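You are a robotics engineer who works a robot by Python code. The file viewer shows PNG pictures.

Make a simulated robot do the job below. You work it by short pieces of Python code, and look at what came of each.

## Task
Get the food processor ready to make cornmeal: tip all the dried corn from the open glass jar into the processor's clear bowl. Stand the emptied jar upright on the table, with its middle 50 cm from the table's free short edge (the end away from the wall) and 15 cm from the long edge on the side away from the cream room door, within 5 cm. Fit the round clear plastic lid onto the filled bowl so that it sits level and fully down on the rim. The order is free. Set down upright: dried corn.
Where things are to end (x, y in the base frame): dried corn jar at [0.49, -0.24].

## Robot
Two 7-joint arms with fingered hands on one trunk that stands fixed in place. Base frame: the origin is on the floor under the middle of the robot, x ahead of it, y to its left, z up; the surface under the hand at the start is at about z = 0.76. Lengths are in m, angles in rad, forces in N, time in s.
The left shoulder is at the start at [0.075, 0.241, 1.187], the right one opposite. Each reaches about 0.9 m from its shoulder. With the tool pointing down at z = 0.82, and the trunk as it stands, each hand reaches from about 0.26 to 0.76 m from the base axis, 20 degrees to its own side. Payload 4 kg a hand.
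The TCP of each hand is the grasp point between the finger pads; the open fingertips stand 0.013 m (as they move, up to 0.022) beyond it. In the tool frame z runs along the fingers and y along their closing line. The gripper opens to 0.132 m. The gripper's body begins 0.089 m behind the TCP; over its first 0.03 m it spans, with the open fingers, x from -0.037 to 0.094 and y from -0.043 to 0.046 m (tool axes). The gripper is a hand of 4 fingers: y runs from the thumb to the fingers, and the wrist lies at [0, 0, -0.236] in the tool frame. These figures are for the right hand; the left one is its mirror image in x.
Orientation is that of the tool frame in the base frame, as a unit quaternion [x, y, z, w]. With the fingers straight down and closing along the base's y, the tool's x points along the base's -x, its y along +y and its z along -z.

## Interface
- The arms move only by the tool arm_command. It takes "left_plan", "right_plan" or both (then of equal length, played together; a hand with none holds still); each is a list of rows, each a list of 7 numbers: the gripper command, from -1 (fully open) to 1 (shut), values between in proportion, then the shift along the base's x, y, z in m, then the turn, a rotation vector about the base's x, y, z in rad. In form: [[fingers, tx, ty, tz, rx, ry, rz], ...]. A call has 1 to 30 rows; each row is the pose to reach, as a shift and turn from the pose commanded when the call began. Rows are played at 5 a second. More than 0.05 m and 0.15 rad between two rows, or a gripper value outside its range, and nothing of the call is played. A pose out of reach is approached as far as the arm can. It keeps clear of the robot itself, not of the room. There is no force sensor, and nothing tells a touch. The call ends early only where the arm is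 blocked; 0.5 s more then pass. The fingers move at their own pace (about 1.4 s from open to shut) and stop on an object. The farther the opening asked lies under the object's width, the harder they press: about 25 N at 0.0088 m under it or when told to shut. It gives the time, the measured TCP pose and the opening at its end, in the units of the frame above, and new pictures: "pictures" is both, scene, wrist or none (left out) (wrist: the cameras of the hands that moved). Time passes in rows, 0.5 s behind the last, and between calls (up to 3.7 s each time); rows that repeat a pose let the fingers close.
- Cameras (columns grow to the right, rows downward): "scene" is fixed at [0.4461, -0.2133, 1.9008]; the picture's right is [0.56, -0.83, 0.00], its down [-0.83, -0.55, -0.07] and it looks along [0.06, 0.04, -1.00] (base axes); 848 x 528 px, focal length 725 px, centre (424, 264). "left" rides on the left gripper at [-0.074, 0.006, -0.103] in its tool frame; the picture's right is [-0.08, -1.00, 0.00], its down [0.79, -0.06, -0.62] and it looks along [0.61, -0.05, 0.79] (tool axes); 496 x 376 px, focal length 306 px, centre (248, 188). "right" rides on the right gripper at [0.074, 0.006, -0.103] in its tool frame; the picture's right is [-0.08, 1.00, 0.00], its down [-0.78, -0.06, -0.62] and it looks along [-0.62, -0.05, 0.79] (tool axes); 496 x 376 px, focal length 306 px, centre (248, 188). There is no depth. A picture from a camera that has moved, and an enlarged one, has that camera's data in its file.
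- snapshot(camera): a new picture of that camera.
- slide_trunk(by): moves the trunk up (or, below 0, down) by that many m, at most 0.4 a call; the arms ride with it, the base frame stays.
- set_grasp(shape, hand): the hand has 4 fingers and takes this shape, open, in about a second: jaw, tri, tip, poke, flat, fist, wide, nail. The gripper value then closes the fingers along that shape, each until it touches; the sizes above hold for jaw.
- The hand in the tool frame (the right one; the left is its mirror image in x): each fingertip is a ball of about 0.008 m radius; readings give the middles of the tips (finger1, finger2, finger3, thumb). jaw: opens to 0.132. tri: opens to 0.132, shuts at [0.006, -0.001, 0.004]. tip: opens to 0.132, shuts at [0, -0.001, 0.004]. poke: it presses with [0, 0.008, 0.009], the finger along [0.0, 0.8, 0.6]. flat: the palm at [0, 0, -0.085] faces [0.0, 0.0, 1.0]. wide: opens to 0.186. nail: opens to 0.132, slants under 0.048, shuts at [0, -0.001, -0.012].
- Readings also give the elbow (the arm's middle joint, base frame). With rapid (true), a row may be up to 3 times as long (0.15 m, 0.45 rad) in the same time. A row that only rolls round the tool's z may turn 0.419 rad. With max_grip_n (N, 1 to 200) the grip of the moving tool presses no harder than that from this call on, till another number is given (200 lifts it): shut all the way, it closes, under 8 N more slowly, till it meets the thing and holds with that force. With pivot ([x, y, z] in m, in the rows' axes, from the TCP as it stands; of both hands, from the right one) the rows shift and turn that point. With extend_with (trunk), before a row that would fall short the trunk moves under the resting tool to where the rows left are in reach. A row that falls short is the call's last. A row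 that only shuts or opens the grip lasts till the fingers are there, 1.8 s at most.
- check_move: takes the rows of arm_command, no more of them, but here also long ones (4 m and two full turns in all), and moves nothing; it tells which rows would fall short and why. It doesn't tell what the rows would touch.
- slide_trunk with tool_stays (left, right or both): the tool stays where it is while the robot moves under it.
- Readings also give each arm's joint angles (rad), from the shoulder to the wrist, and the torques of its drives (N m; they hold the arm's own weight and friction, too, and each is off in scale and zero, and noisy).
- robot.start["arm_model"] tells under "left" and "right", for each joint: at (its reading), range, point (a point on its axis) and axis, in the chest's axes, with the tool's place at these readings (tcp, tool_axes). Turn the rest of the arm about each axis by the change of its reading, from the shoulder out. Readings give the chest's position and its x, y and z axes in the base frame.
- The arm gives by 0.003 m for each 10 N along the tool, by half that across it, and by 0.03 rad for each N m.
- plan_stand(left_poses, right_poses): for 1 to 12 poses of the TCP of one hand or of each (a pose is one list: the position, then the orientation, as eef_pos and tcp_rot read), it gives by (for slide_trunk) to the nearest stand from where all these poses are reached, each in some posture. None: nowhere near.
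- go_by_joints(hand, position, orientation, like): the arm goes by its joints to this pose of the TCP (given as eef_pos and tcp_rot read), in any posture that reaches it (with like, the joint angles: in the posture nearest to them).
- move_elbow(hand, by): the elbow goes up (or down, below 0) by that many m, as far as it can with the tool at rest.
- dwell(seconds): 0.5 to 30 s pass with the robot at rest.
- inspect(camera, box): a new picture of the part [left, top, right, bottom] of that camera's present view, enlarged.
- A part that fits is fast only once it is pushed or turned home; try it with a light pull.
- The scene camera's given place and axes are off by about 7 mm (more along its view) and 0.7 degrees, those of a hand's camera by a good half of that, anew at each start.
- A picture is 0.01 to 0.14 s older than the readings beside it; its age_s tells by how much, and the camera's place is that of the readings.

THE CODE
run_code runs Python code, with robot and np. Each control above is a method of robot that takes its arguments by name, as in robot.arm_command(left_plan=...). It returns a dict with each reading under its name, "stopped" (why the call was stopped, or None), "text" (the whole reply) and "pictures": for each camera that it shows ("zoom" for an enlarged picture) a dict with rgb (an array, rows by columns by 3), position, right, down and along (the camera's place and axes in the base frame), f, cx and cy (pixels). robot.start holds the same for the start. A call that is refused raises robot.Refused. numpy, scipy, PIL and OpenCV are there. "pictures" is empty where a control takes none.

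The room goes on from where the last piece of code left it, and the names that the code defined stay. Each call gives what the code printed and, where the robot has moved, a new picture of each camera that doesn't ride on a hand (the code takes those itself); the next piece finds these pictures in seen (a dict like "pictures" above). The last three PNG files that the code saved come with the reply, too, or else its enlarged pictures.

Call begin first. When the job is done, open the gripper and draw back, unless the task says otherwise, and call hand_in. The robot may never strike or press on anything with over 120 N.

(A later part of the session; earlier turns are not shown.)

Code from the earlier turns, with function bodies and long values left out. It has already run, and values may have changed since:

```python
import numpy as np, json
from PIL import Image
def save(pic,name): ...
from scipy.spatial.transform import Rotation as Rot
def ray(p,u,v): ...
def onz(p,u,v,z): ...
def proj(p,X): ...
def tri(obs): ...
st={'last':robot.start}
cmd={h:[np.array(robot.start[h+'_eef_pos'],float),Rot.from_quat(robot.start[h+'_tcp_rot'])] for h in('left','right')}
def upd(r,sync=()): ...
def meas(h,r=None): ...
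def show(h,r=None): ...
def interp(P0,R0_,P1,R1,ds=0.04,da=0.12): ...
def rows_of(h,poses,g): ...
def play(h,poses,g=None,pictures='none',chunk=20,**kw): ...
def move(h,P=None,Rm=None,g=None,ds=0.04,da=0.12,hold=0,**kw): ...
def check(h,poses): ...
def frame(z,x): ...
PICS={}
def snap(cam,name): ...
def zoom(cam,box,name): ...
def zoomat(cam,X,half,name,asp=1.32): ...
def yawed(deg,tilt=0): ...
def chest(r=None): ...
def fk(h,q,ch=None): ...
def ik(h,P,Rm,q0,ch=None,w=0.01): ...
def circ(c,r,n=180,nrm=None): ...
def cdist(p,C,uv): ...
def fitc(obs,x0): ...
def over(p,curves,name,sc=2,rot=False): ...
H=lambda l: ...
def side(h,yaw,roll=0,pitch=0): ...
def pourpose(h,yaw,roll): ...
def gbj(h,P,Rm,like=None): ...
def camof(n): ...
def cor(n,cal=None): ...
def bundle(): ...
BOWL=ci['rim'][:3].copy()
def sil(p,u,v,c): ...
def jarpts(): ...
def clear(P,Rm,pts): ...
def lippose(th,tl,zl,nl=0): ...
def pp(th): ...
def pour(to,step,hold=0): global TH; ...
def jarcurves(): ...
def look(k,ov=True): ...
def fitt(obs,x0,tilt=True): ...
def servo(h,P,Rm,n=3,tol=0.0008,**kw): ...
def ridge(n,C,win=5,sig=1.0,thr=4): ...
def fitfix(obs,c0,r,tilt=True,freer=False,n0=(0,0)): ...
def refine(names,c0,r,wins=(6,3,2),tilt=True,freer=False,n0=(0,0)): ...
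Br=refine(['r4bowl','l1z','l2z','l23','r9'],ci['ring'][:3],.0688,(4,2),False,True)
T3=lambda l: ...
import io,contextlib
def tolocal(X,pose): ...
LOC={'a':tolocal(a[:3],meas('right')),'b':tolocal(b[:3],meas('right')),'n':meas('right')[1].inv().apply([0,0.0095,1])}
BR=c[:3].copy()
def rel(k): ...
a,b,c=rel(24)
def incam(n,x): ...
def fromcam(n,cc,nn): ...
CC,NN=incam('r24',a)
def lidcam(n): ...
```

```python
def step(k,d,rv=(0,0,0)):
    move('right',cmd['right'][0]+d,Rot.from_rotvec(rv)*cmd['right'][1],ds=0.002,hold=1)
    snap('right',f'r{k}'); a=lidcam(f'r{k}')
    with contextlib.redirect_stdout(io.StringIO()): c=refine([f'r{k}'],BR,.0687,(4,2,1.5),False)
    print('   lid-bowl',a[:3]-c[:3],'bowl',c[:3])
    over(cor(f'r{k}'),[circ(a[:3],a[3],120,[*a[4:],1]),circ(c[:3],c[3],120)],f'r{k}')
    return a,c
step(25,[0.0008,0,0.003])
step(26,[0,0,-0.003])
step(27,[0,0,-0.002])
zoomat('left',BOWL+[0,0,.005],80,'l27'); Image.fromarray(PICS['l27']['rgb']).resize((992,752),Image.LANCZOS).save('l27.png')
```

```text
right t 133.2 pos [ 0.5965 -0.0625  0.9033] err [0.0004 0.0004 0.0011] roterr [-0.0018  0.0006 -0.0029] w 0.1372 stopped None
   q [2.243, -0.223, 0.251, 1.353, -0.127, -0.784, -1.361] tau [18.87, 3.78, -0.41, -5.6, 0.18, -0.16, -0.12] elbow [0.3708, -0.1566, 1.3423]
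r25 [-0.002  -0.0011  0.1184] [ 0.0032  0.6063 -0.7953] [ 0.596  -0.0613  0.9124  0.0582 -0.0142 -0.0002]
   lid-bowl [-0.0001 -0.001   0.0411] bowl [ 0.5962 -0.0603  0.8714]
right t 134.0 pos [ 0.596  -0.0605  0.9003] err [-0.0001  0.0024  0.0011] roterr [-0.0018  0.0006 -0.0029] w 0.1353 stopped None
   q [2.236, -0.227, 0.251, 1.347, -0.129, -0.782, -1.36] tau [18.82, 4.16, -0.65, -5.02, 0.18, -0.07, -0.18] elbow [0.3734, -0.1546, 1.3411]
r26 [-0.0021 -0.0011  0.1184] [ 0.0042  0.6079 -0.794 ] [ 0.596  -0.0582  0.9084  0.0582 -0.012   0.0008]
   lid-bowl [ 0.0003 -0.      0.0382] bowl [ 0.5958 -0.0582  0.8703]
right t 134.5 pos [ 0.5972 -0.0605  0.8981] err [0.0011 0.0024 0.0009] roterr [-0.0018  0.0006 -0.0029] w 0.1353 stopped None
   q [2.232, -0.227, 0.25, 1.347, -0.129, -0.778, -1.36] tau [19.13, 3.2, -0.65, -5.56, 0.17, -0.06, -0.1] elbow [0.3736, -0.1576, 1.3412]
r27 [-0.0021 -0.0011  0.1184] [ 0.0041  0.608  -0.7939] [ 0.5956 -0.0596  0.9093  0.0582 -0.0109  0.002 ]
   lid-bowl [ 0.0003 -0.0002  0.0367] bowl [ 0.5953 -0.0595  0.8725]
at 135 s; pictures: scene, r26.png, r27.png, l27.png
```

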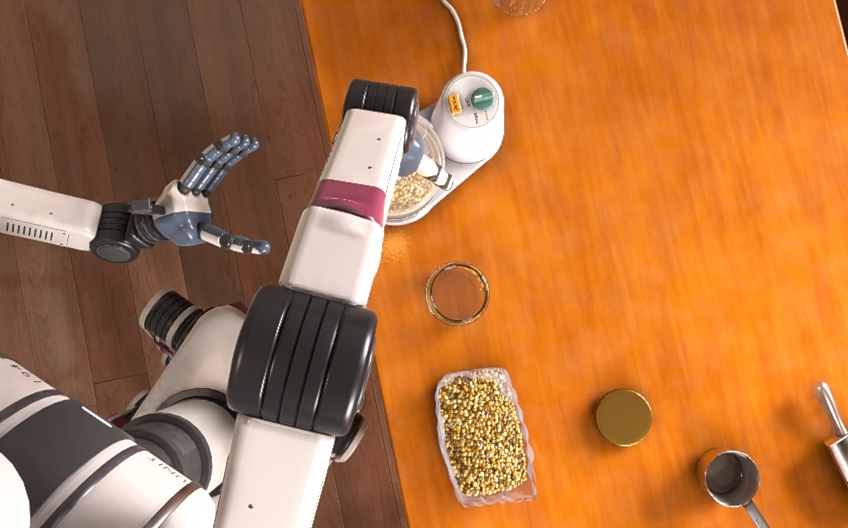

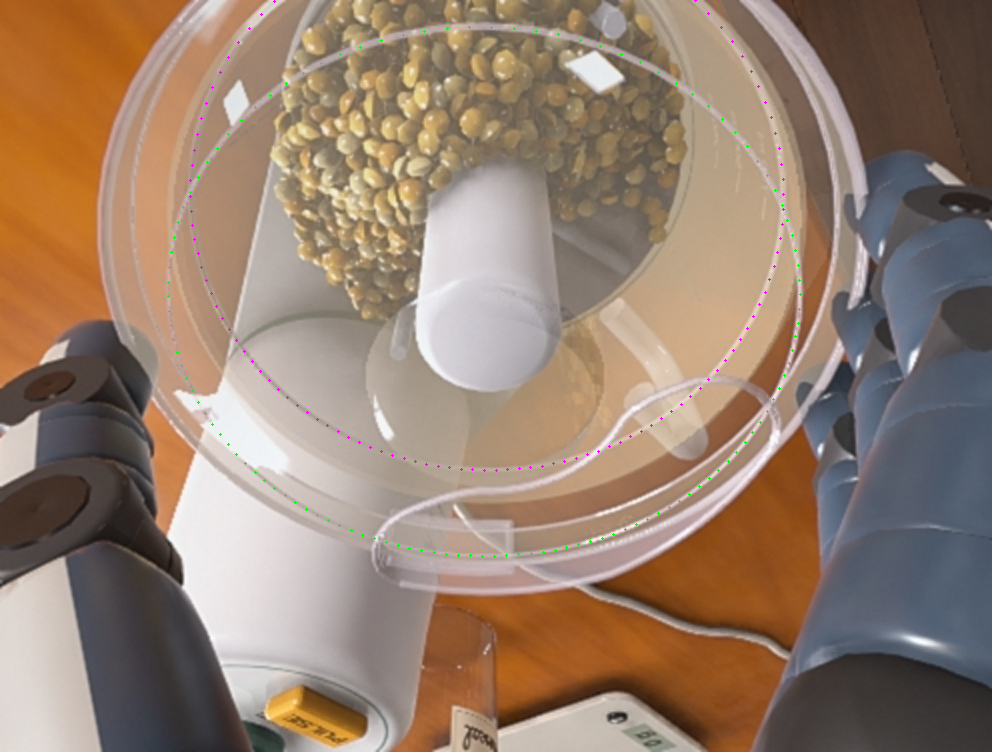

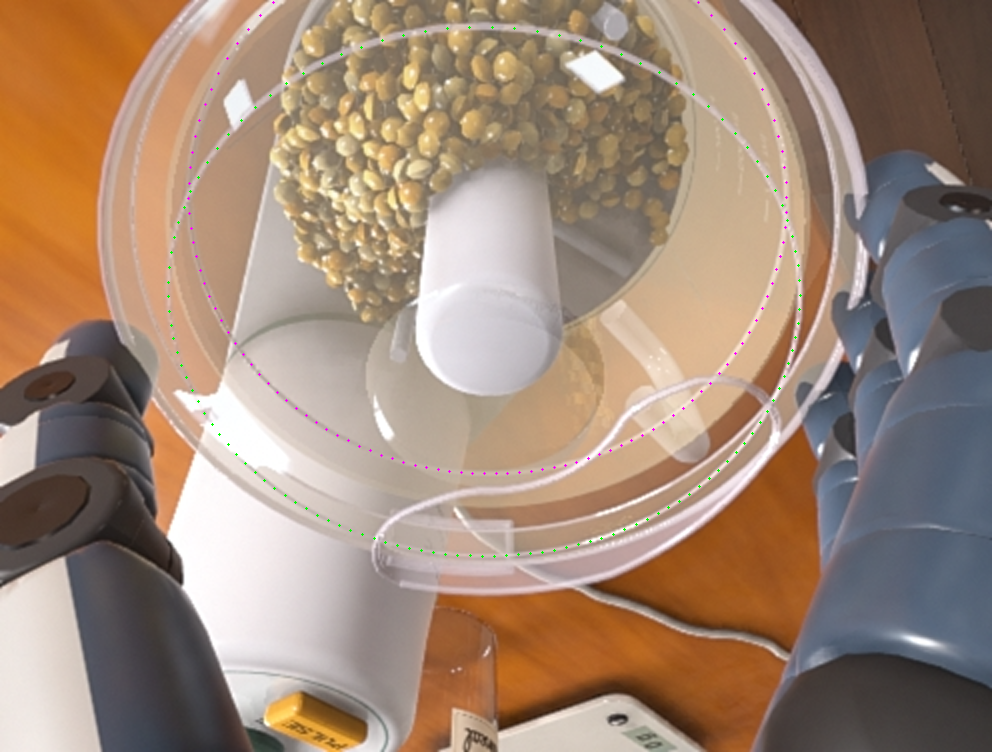

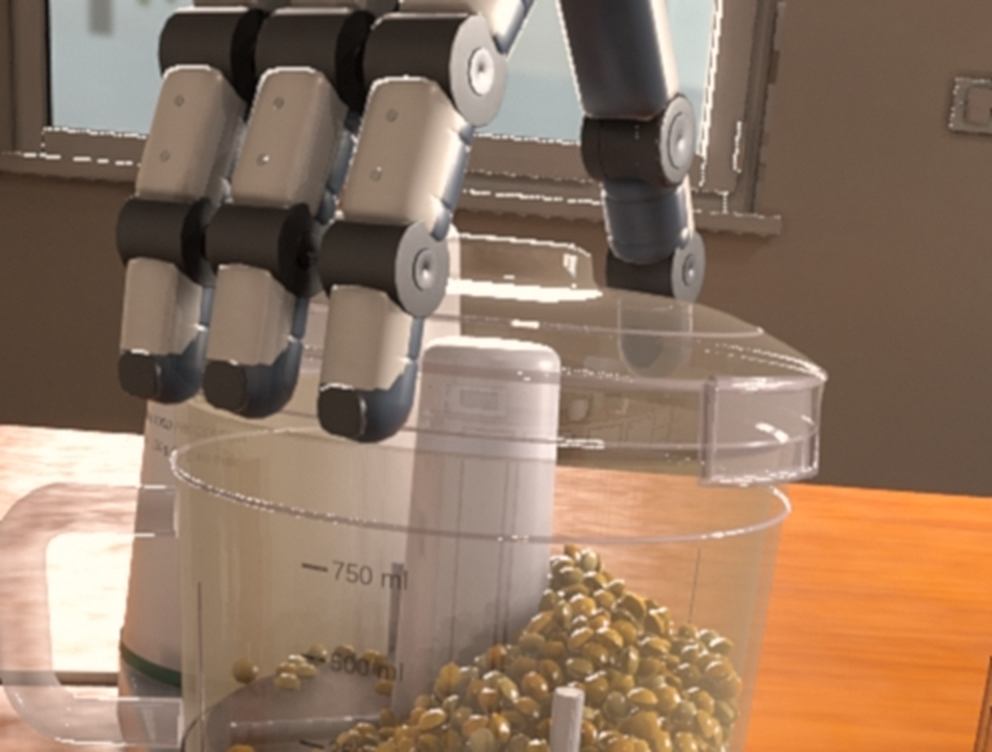

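```python
a,c=step(28,[0,0,-0.002],(0,0.009,0))
for k in(29,30,31):
    if abs(a[4])>0.03 or abs(a[5])>0.03: break
    e=c[:2]-a[:2]; e=np.clip(e*0.6,-.001,.001)
    prev=a[2]-c[2]
    a,c=step(k,[*e,-0.003])
    if prev-(a[2]-c[2])<0.001: break
zoomat('left',BOWL+[0,0,.0],80,'l31'); Image.fromarray(PICS['l31']['rgb']).resize((992,752),Image.LANCZOS).save('l31.png')
```

```text
right t 135.1 pos [ 0.5967 -0.0609  0.8969] err [0.0006 0.002  0.0017] roterr [-0.0018 -0.0084 -0.0029] w 0.1353 stopped None
   q [2.229, -0.229, 0.25, 1.346, -0.129, -0.777, -1.358] tau [18.75, 4.05, -0.57, -5.51, 0.2, -0.12, -0.19] elbow [0.3745, -0.1556, 1.3362]
r28 [-0.0021 -0.0011  0.1184] [ 0.0043  0.6083 -0.7936] [ 0.5954 -0.058   0.9071  0.0582 -0.0108  0.0024]
   lid-bowl [0.0001 0.0004 0.0348] bowl [ 0.5952 -0.0584  0.8723]
right t 136.1 pos [ 0.596  -0.0616  0.8937] err [-0.      0.0016  0.0015] roterr [-0.0001 -0.0062 -0.0029] w 0.1353 stopped None
   q [2.222, -0.227, 0.248, 1.342, -0.131, -0.773, -1.36] tau [18.6, 4.07, -0.59, -5.2, 0.14, -0.17, -0.18] elbow [0.3747, -0.1575, 1.3343]
r29 [-0.002  -0.001   0.1183] [ 0.0066  0.6146 -0.7888] [ 0.5963 -0.0601  0.9036  0.0582 -0.0038  0.0036]
   lid-bowl [ 0.0006 -0.0003  0.0319] bowl [ 0.5957 -0.0598  0.8717]
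right t 136.8 pos [ 0.598  -0.0603  0.8898] err [0.0023 0.0028 0.0006] roterr [-0.0047 -0.0006 -0.0029] w 0.1369 stopped None
   q [2.21, -0.23, 0.246, 1.33, -0.131, -0.782, -1.358] tau [19.23, 3.12, -0.8, -5.34, 0.13, -0.07, -0.09] elbow [0.3706, -0.1567, 1.3318]
r30 [-0.0021 -0.0012  0.1187] [ 0.0067  0.6175 -0.7866] [ 0.5954 -0.0589  0.8993  0.0582  0.0083  0.0097]
   lid-bowl [ 0.0005 -0.0001  0.0278] bowl [ 0.5949 -0.0588  0.8715]
right t 137.5 pos [ 0.5959 -0.0602  0.8871] err [0.0005 0.0028 0.0009] roterr [-0.0045 -0.0026 -0.0049] w 0.1368 stopped None
   q [2.206, -0.23, 0.244, 1.337, -0.133, -0.771, -1.358] tau [18.29, 3.91, -1.27, -4.2, -0.03, -0.57, -0.15] elbow [0.3706, -0.1567, 1.3318]
r31 [-0.0021 -0.0013  0.1187] [ 0.0003  0.5991 -0.8006] [ 0.5949 -0.0605  0.896   0.0582 -0.0162 -0.0023]
   lid-bowl [-0.0004 -0.0003  0.025 ] bowl [ 0.5953 -0.0603  0.871 ]
at 138 s; pictures: scene, r30.png, r31.png, l31.png
```

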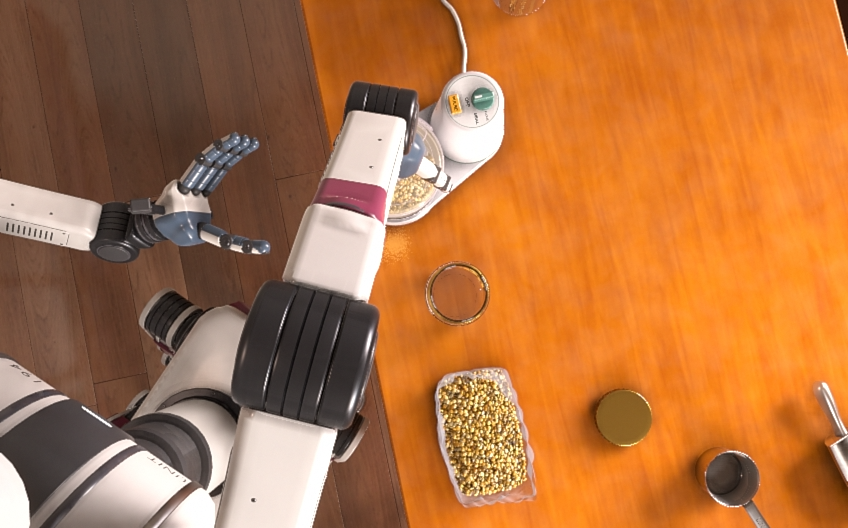

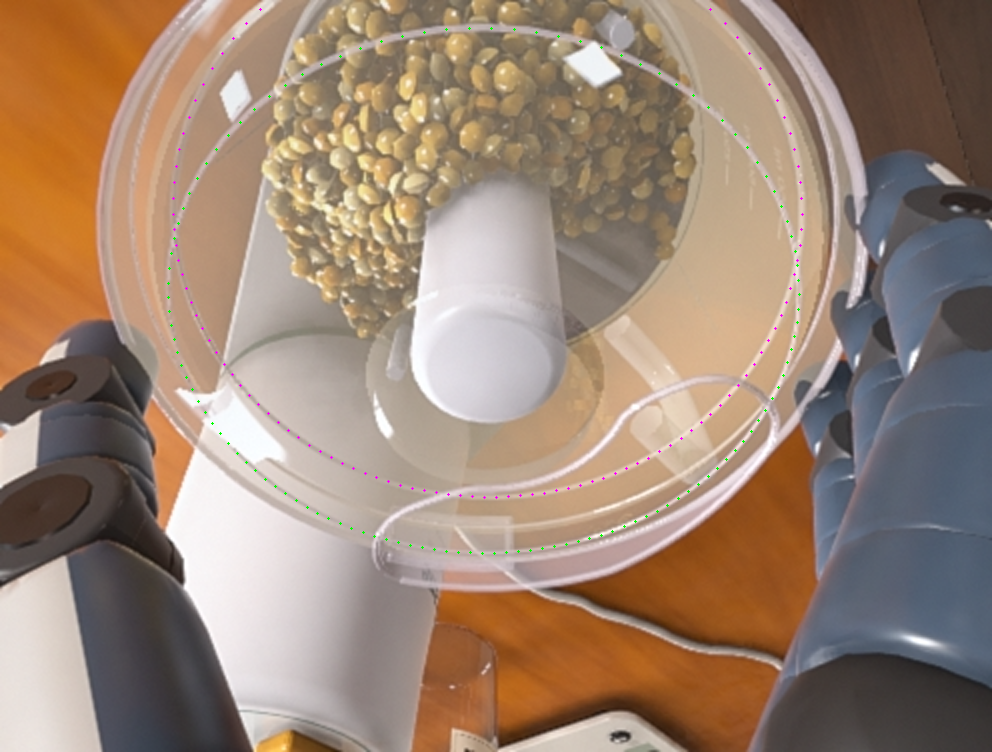

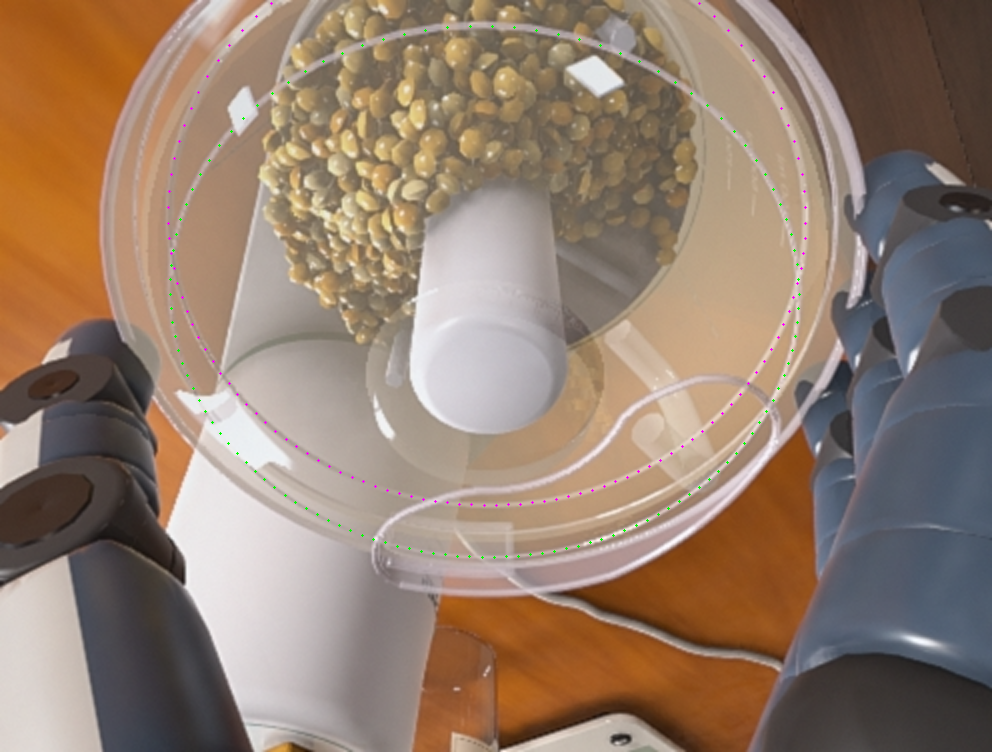

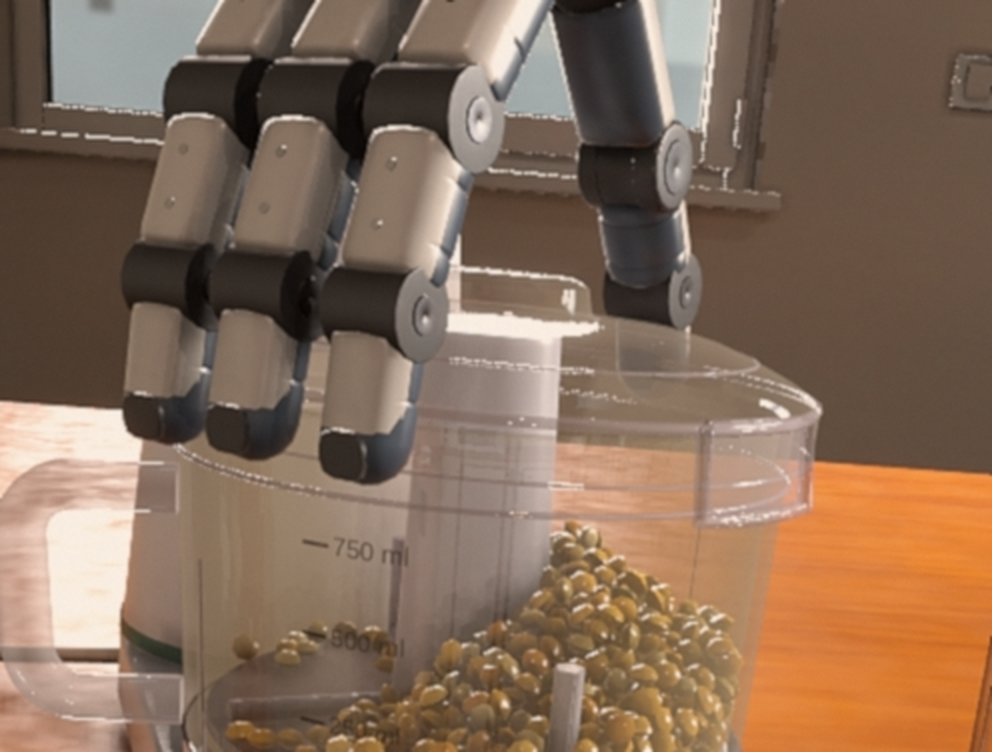

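```python
for k in(32,33):
    a,c=step(k,[0,0,-0.002])
    print(st['last']['right_fingertips'])
    if abs(a[4])>0.035 or abs(a[5])>0.035: break
zoomat('left',BOWL+[0,0,.0],80,'l33'); Image.fromarray(PICS['l33']['rgb']).resize((992,752),Image.LANCZOS).save('l33.png')
```

```text
right t 138.1 pos [ 0.5957 -0.0601  0.8854] err [0.0003 0.0029 0.0012] roterr [-0.0047 -0.0006 -0.0029] w 0.1387 stopped None
   q [2.203, -0.23, 0.244, 1.333, -0.133, -0.771, -1.358] tau [18.78, 4.14, -2.5, -3.95, -0.36, -0.79, -0.11] elbow [0.3752, -0.1539, 1.3292]
r32 [-0.0017 -0.0011  0.1189] [ 0.0085  0.6135 -0.7897] [ 0.5955 -0.0597  0.8942  0.0582  0.002   0.0082]
   lid-bowl [0.0001 0.0001 0.0233] bowl [ 0.5954 -0.0598  0.8709]
[[0.0232, 0.0756, 0.0037], [0.0, 0.0783, 0.0032], [-0.0223, 0.0759, 0.0048], [-0.0004, -0.0787, 0.0013]]
right t 138.5 pos [ 0.5961 -0.0601  0.8843] err [0.0007 0.0029 0.0021] roterr [-0.0086 -0.001  -0.0029] w 0.1386 stopped None
   q [2.201, -0.234, 0.241, 1.332, -0.134, -0.768, -1.354] tau [17.19, 3.52, -1.65, -3.7, 0.0, -0.9, -0.1] elbow [0.3775, -0.1567, 1.33]
r33 [-0.0017 -0.0011  0.1189] [ 0.0057  0.6086 -0.7935] [ 0.5951 -0.0589  0.8932  0.0582 -0.0058  0.0085]
   lid-bowl [0.0001 0.0004 0.0221] bowl [ 0.595  -0.0594  0.8711]
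[[0.0232, 0.0756, 0.0037], [0.0, 0.0783, 0.0032], [-0.0223, 0.0759, 0.0048], [-0.0004, -0.0787, 0.0013]]
at 139 s; pictures: scene, r32.png, r33.png, l33.png
```

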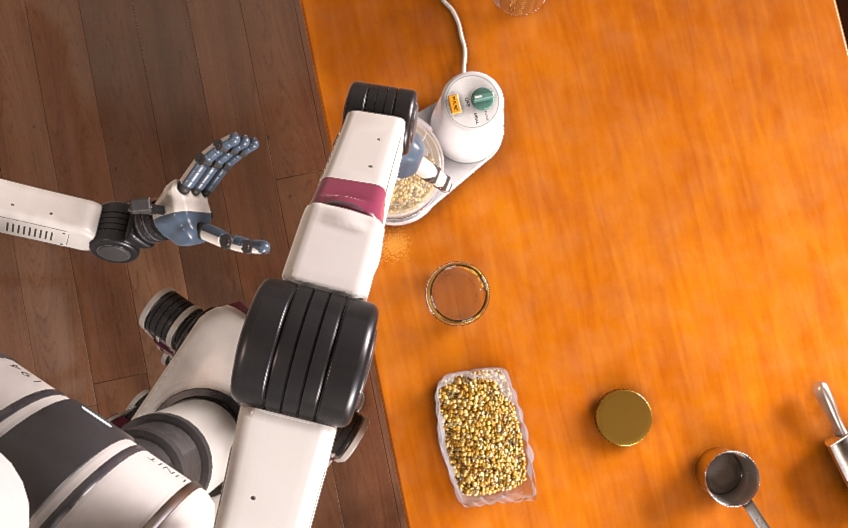

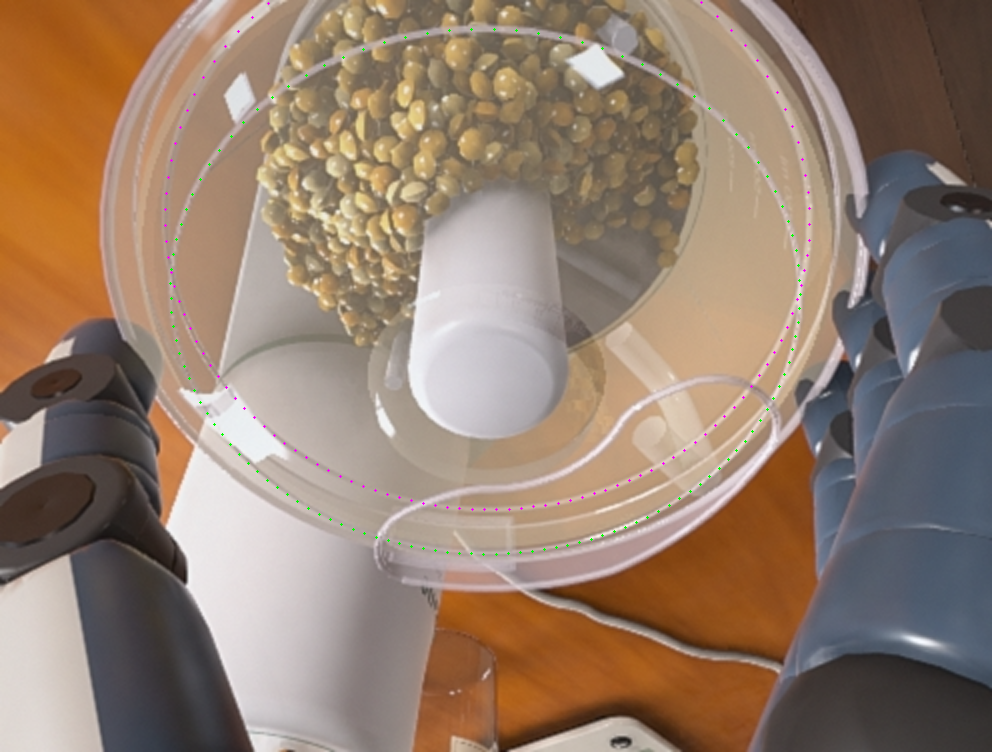

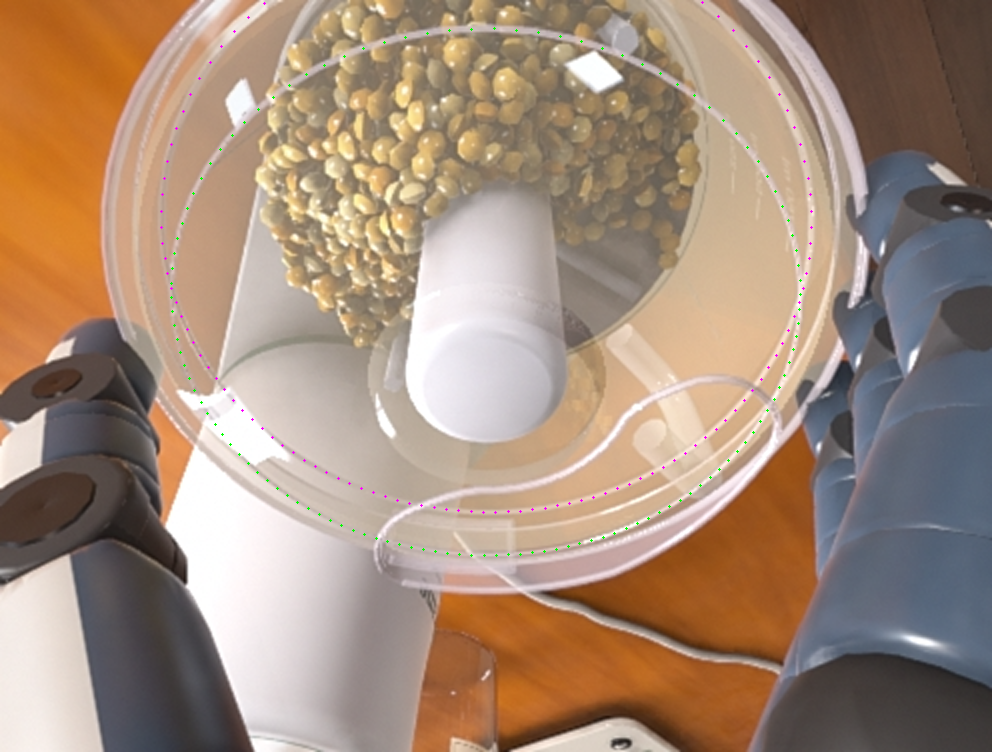

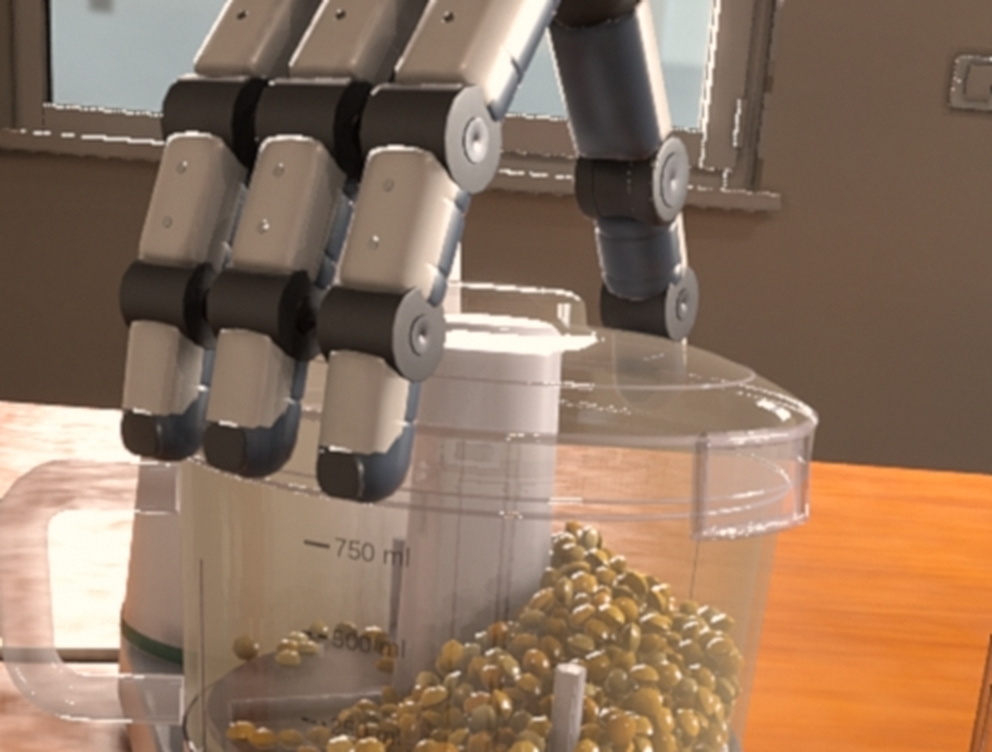

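```python
for k in(34,35,36):
    a,c=step(k,[0,0,-0.002])
    print(st['last']['right_fingertips'])
    if abs(a[4])>0.035 or abs(a[5])>0.035 or st['last']['right_joint torques'][0]<9: break
zoomat('left',BOWL+[0,0,.0],80,'l36'); Image.fromarray(PICS['l36']['rgb']).resize((992,752),Image.LANCZOS).save('l36.png')
```

```text
right t 139.0 pos [ 0.5963 -0.06    0.8838] err [0.0009 0.003  0.0036] roterr [-0.0086 -0.001  -0.0029] w 0.1387 stopped None
   q [2.196, -0.234, 0.241, 1.326, -0.134, -0.77, -1.354] tau [15.72, 3.5, -0.97, -3.58, 0.12, -0.21, -0.14] elbow [0.3775, -0.1533, 1.3279]
r34 [-0.0018 -0.001   0.1184] [ 0.0061  0.6092 -0.7929] [ 0.5952 -0.059   0.8931  0.0582 -0.0053  0.0086]
   lid-bowl [0.0002 0.0005 0.0221] bowl [ 0.595  -0.0594  0.871 ]
[[0.0232, 0.0756, 0.0037], [0.0, 0.0783, 0.0032], [-0.0223, 0.0759, 0.0048], [-0.0001, -0.0799, 0.001]]
right t 139.5 pos [ 0.5959 -0.0605  0.8845] err [0.0005 0.0025 0.0063] roterr [-0.0064 -0.0028 -0.0009] w 0.1387 stopped None
   q [2.197, -0.234, 0.241, 1.33, -0.134, -0.768, -1.356] tau [13.71, 3.56, -1.32, -2.83, 0.05, -0.51, -0.13] elbow [0.3752, -0.1555, 1.33]
r35 [-0.0018 -0.0008  0.1183] [ 0.0075  0.6098 -0.7925] [ 0.5964 -0.0586  0.8934  0.0582 -0.0055  0.0107]
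   lid-bowl [0.0002 0.0005 0.0221] bowl [ 0.5962 -0.0591  0.8713]
[[0.0232, 0.0756, 0.0037], [0.0, 0.0783, 0.0032], [-0.0223, 0.0759, 0.0048], [-0.0001, -0.0799, 0.001]]
right t 140.2 pos [ 0.5958 -0.0602  0.8841] err [0.0004 0.0028 0.0079] roterr [-0.0044 -0.0026 -0.0009] w 0.137 stopped None
   q [2.196, -0.232, 0.243, 1.33, -0.134, -0.766, -1.356] tau [12.36, 2.63, -1.5, -2.31, -0.02, -0.36, -0.09] elbow [0.379, -0.155, 1.3275]
r36 [-0.002  -0.0006  0.118 ] [ 0.01    0.6093 -0.7928] [ 0.5964 -0.0586  0.8933  0.0582 -0.0066  0.0115]
   lid-bowl [0.0002 0.0005 0.0221] bowl [ 0.5962 -0.0592  0.8712]
[[0.0231, 0.0746, 0.0038], [0.0, 0.0783, 0.0032], [-0.0223, 0.0759, 0.0048], [-0.0001, -0.0799, 0.001]]
at 140 s; pictures: scene, r35.png, r36.png, l36.png
```

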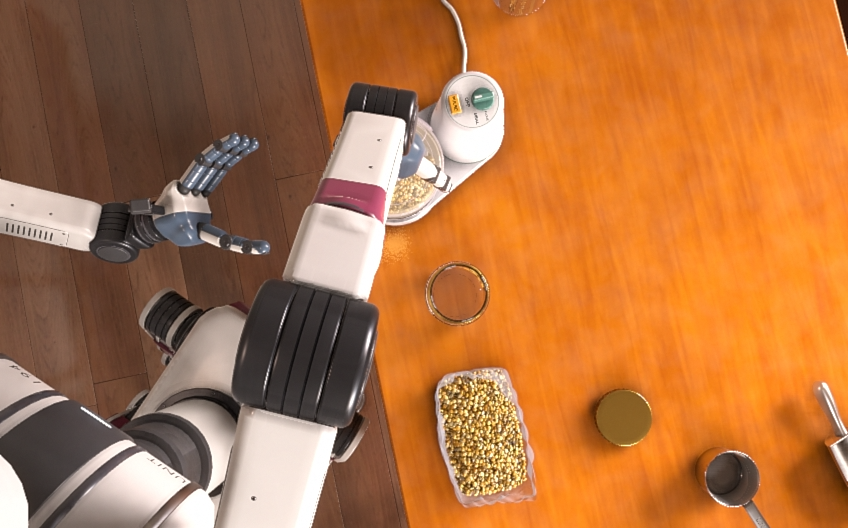

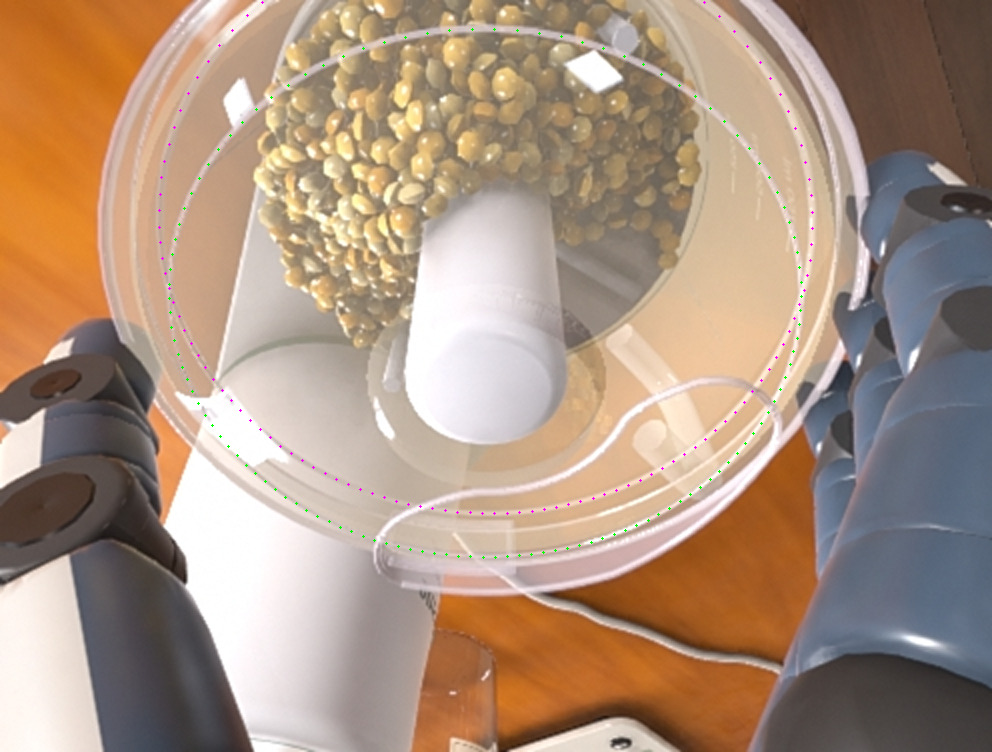

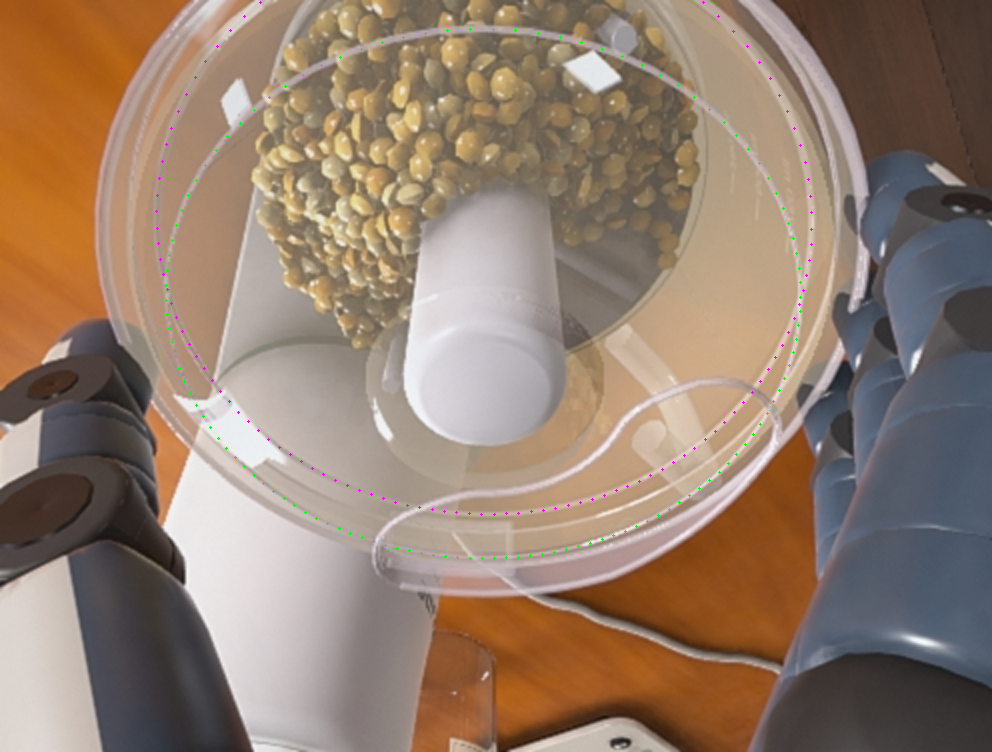

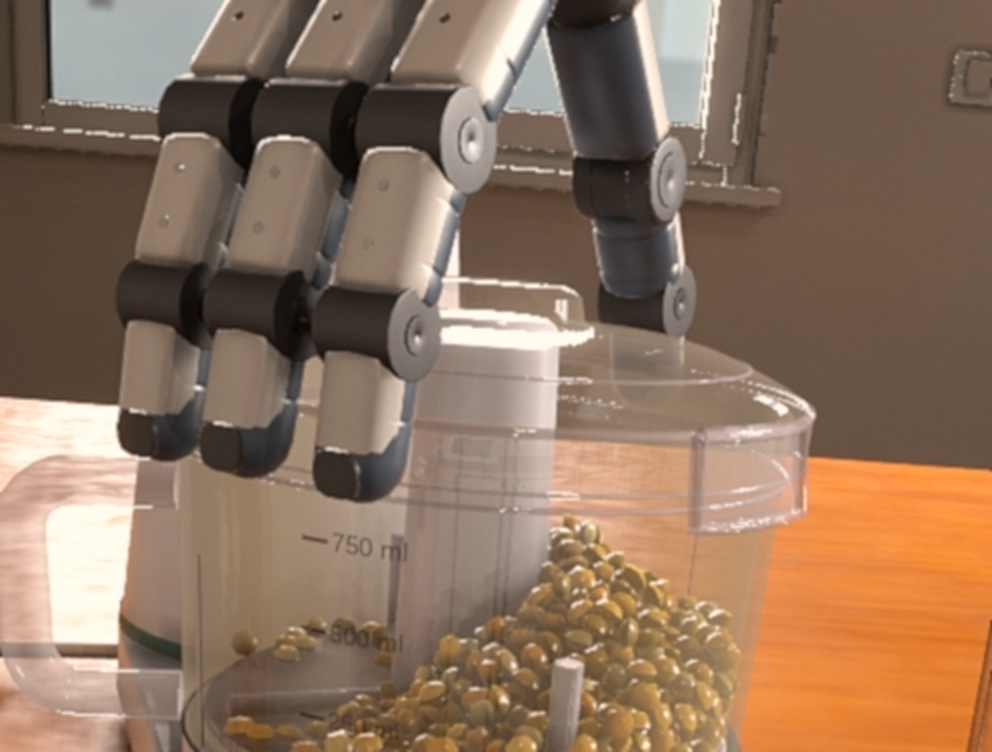

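```python
a,c=step(37,[0,0,-0.003])
a,c=step(38,[0,0,0.009])
for k in(39,40):
    a,c=step(k,[0,0,0.002])
    if a[2]-c[2]>0.023: break
```

```text
right t 140.9 pos [ 0.5966 -0.0598  0.8822] err [0.0012 0.0032 0.009 ] roterr [-0.0003 -0.0042 -0.0049] w 0.1371 stopped None
   q [2.192, -0.232, 0.243, 1.328, -0.136, -0.763, -1.356] tau [9.6, 2.6, -1.48, -1.12, -0.01, -0.33, -0.14] elbow [0.3768, -0.1534, 1.3245]
r37 [-0.0021 -0.0002  0.1174] [ 0.0113  0.6101 -0.7923] [ 0.5951 -0.0596  0.8952  0.0582 -0.0081  0.0106]
   lid-bowl [0.0001 0.0005 0.0221] bowl [ 0.595  -0.0601  0.8731]
right t 142.2 pos [ 0.5971 -0.0599  0.8835] err [0.0017 0.0031 0.0013] roterr [-0.0066 -0.0008 -0.0029] w 0.1347 stopped None
   q [2.199, -0.234, 0.244, 1.33, -0.136, -0.771, -1.354] tau [18.17, 3.29, -1.11, -4.78, 0.0, -0.28, -0.11] elbow [0.3776, -0.154, 1.3286]
r38 [-0.0025 -0.0011  0.1186] [ 0.0109  0.6074 -0.7943] [ 0.5948 -0.0595  0.8944  0.0582 -0.0051  0.01  ]
   lid-bowl [0.0002 0.0004 0.0222] bowl [ 0.5946 -0.0599  0.8722]
right t 142.7 pos [ 0.597  -0.0601  0.8838] err [ 0.0016  0.0029 -0.0004] roterr [-0.0066 -0.0008 -0.0029] w 0.1344 stopped None
   q [2.201, -0.232, 0.244, 1.333, -0.136, -0.77, -1.354] tau [19.36, 3.97, -2.08, -4.86, -0.19, -0.85, -0.11] elbow [0.3794, -0.1564, 1.3281]
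r39 [-0.0024 -0.0013  0.119 ] [ 0.0075  0.6088 -0.7933] [ 0.5948 -0.0595  0.8943  0.0582 -0.003   0.0073]
   lid-bowl [0.0002 0.0004 0.0221] bowl [ 0.5946 -0.0599  0.8722]
right t 143.4 pos [ 0.5972 -0.0613  0.8871] err [0.0018 0.0017 0.0009] roterr [-0.0066 -0.0008 -0.0029] w 0.1343 stopped None
   q [2.203, -0.232, 0.244, 1.33, -0.136, -0.775, -1.354] tau [19.54, 4.27, -0.98, -5.27, 0.05, -0.27, -0.18] elbow [0.3769, -0.1549, 1.3297]
r40 [-0.0024 -0.0013  0.1189] [ 0.0102  0.6125 -0.7904] [ 0.5949 -0.059   0.8952  0.0582 -0.0004  0.0139]
   lid-bowl [0.0003 0.0002 0.0241] bowl [ 0.5946 -0.0592  0.8711]
at 143 s; pictures: scene, r38.png, r39.png, r40.png
```

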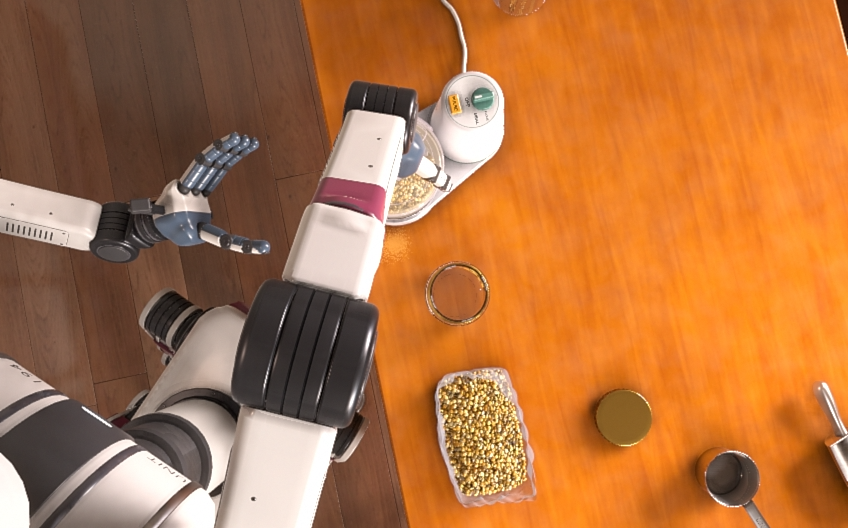

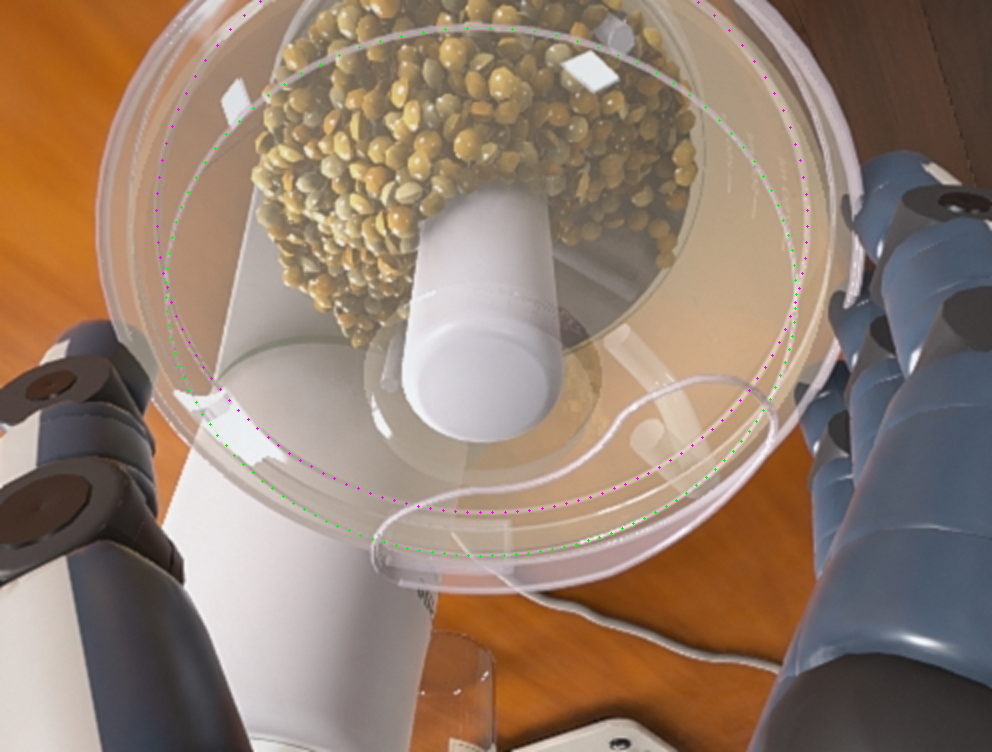

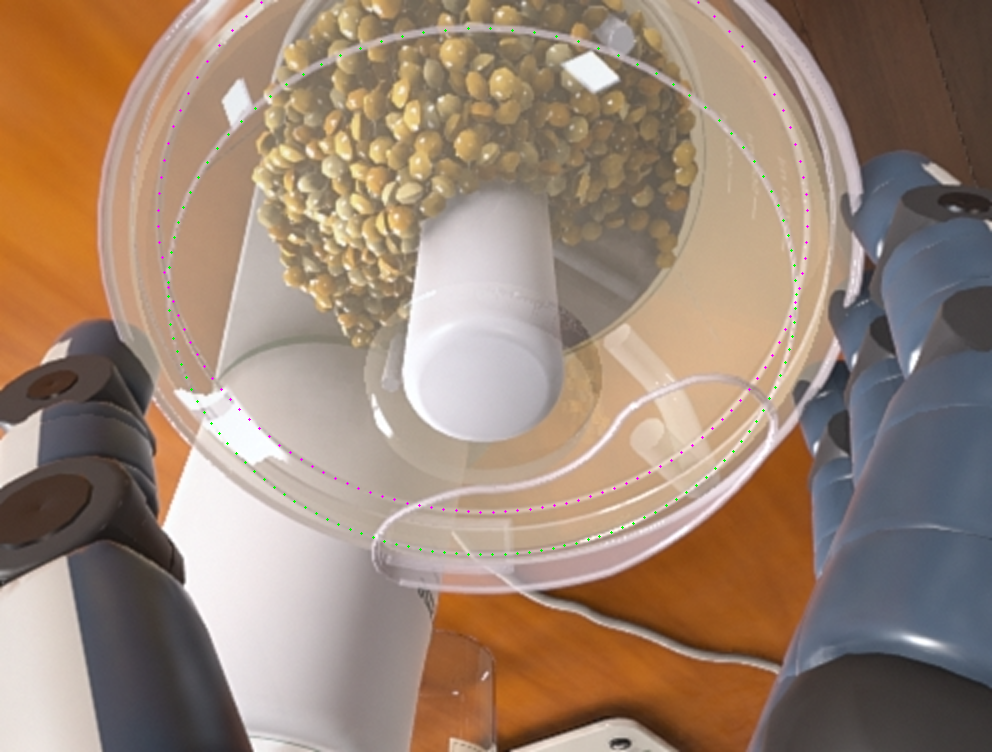

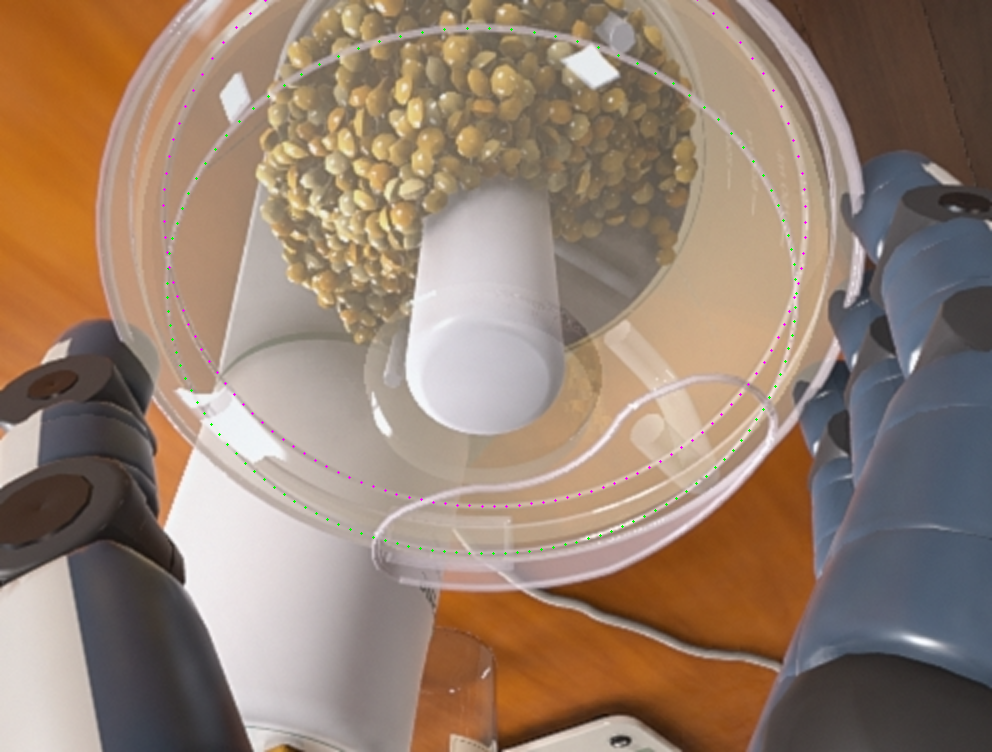

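```python
a,c=step(41,[0,0,-0.004])
r=play('right',[tuple(cmd['right'])]*3,g=0.0,max_grip_n=25); print(r['right_gripper_width'],r['right_fingertips'])
for k,d in((42,-.006),(43,-.004),(44,-.003),(45,-.003)):
    a,c=step(k,[0,0,d])
    print(st['last']['right_fingertips'])
    if st['fail'] or abs(a[4])>0.035 or abs(a[5])>0.035 or st['last']['right_joint torques'][0]<2: break
zoomat('left',BOWL+[0,0,.0],80,'l45'); Image.fromarray(PICS['l45']['rgb']).resize((992,752),Image.LANCZOS).save('l45.png')
```

```text
right t 144.1 pos [ 0.5963 -0.0601  0.8841] err [0.0009 0.0029 0.0019] roterr [-0.0047 -0.0006 -0.0049] w 0.1343 stopped None
   q [2.201, -0.232, 0.244, 1.333, -0.136, -0.768, -1.353] tau [17.96, 3.47, -1.67, -4.04, -0.08, -0.88, -0.12] elbow [0.3774, -0.1561, 1.3314]
r41 [-0.0024 -0.0011  0.1189] [ 0.0086  0.6085 -0.7934] [ 0.5945 -0.06    0.894   0.0582 -0.0038  0.0098]
   lid-bowl [0.     0.0002 0.0222] bowl [ 0.5945 -0.0602  0.8718]
0.1313 [[0.0236, 0.0729, 0.0054], [0.0003, 0.0773, 0.0038], [-0.0234, 0.0737, 0.0053], [-0.0001, -0.0799, 0.001]]
right t 145.8 pos [ 0.5955 -0.0599  0.8854] err [0.0001 0.0031 0.0092] roterr [-0.0065 -0.0028 -0.0069] w 0.1313 stopped None
   q [2.196, -0.234, 0.243, 1.328, -0.138, -0.768, -1.351] tau [11.58, 3.55, -2.45, -1.87, -0.32, -0.23, -0.17] elbow [0.3774, -0.1556, 1.3296]
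r42 [-0.003  -0.0013  0.119 ] [ 0.0086  0.6105 -0.792 ] [ 0.5952 -0.06    0.8924  0.0582 -0.007   0.0099]
   lid-bowl [0.     0.     0.0221] bowl [ 0.5952 -0.0601  0.8704]
[[0.0235, 0.074, 0.0049], [0.0003, 0.0773, 0.0038], [-0.0234, 0.0737, 0.0053], [-0.0001, -0.0799, 0.001]]
!! off clock: 146.5
left_eef_pos: [0.4527, 0.0779, 0.8889]
left_tcp_rot: [0.22, 0.53, -0.316, 0.756]
left_gripper_width: 0.1317
left_shape: jaw
left_fingertips: [[-0.0224, 0.0733, 0.0043], [-0.0004, 0.0741, 0.0054], [0.0226, 0.0747, 0.0051], [-0.0003, -0.0752, 0.0034]]
left_joint angles: [0.564, 0.878, 1.653, 1.874, -2.03, 0.909, 1.089]
left_joint torques: [8.52, 5.77, 3.94, 4.11, -0.39, 0.71, 0.04]
left_elbow: [0.1869, 0.4856, 0.9701]
right_eef_pos: [0.5957, -0.0602, 0.8849]
right_tcp_rot: [-0.101, 0.995, -0.001, -0.001]
right_gripper_width: 0.1314
right_shape: wide
right_fingertips: [[0.0235, 0.074, 0.0049], [0.0, 0.078, 0.0032], [-0.0229, 0.0741, 0.0042], [-0.0001, -0.0799, 0.001]]
right_joint angles: [2.194, -0.232, 0.243, 1.326, -0.138, -0.766, -1.353]
right_joint torques: [7.36, 1.9, -2.53, -0.29, -0.2, 0.13, -0.13]
right_elbow: [0.3744, -0.1571, 1.3283]
right joints allow a turn about the tool's z of: [0.175, -2.094]
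trunk travel left (down, up): [-0.2, 0.151]
chest position: [0.0529, -0.0007, 1.1889]
chest axes: [[0.9954, 0.0, -0.0953], [0.0, 1.0, -0.0003], [0.0953, 0.0003, 0.9954]]
right t 146.5 pos [ 0.5957 -0.0602  0.8849] err [0.0003 0.0028 0.0127] roterr [-0.006  -0.0068 -0.0049] w 0.1314 stopped None
   q [2.194, -0.232, 0.243, 1.326, -0.138, -0.766, -1.353] tau [7.36, 1.9, -2.53, -0.29, -0.2, 0.13, -0.13] elbow [0.3744, -0.1571, 1.3283]
right t 146.5 pos [ 0.5957 -0.0602  0.8849] err [0. 0. 0.] roterr [0. 0. 0.] w 0.1314 stopped None
   q [2.194, -0.232, 0.243, 1.326, -0.138, -0.766, -1.353] tau [7.36, 1.9, -2.53, -0.29, -0.2, 0.13, -0.13] elbow [0.3744, -0.1571, 1.3283]
r43 [-0.0027 -0.001   0.1185] [ 0.0099  0.6105 -0.7919] [ 0.5941 -0.0585  0.894   0.0582 -0.0085  0.0114]
   lid-bowl [0.0001 0.0001 0.0221] bowl [ 0.594  -0.0586  0.8719]
[[0.0235, 0.074, 0.0049], [0.0, 0.078, 0.0032], [-0.0229, 0.0741, 0.0042], [-0.0001, -0.0799, 0.001]]
at 147 s; pictures: scene, r42.png, r43.png, l45.png
```

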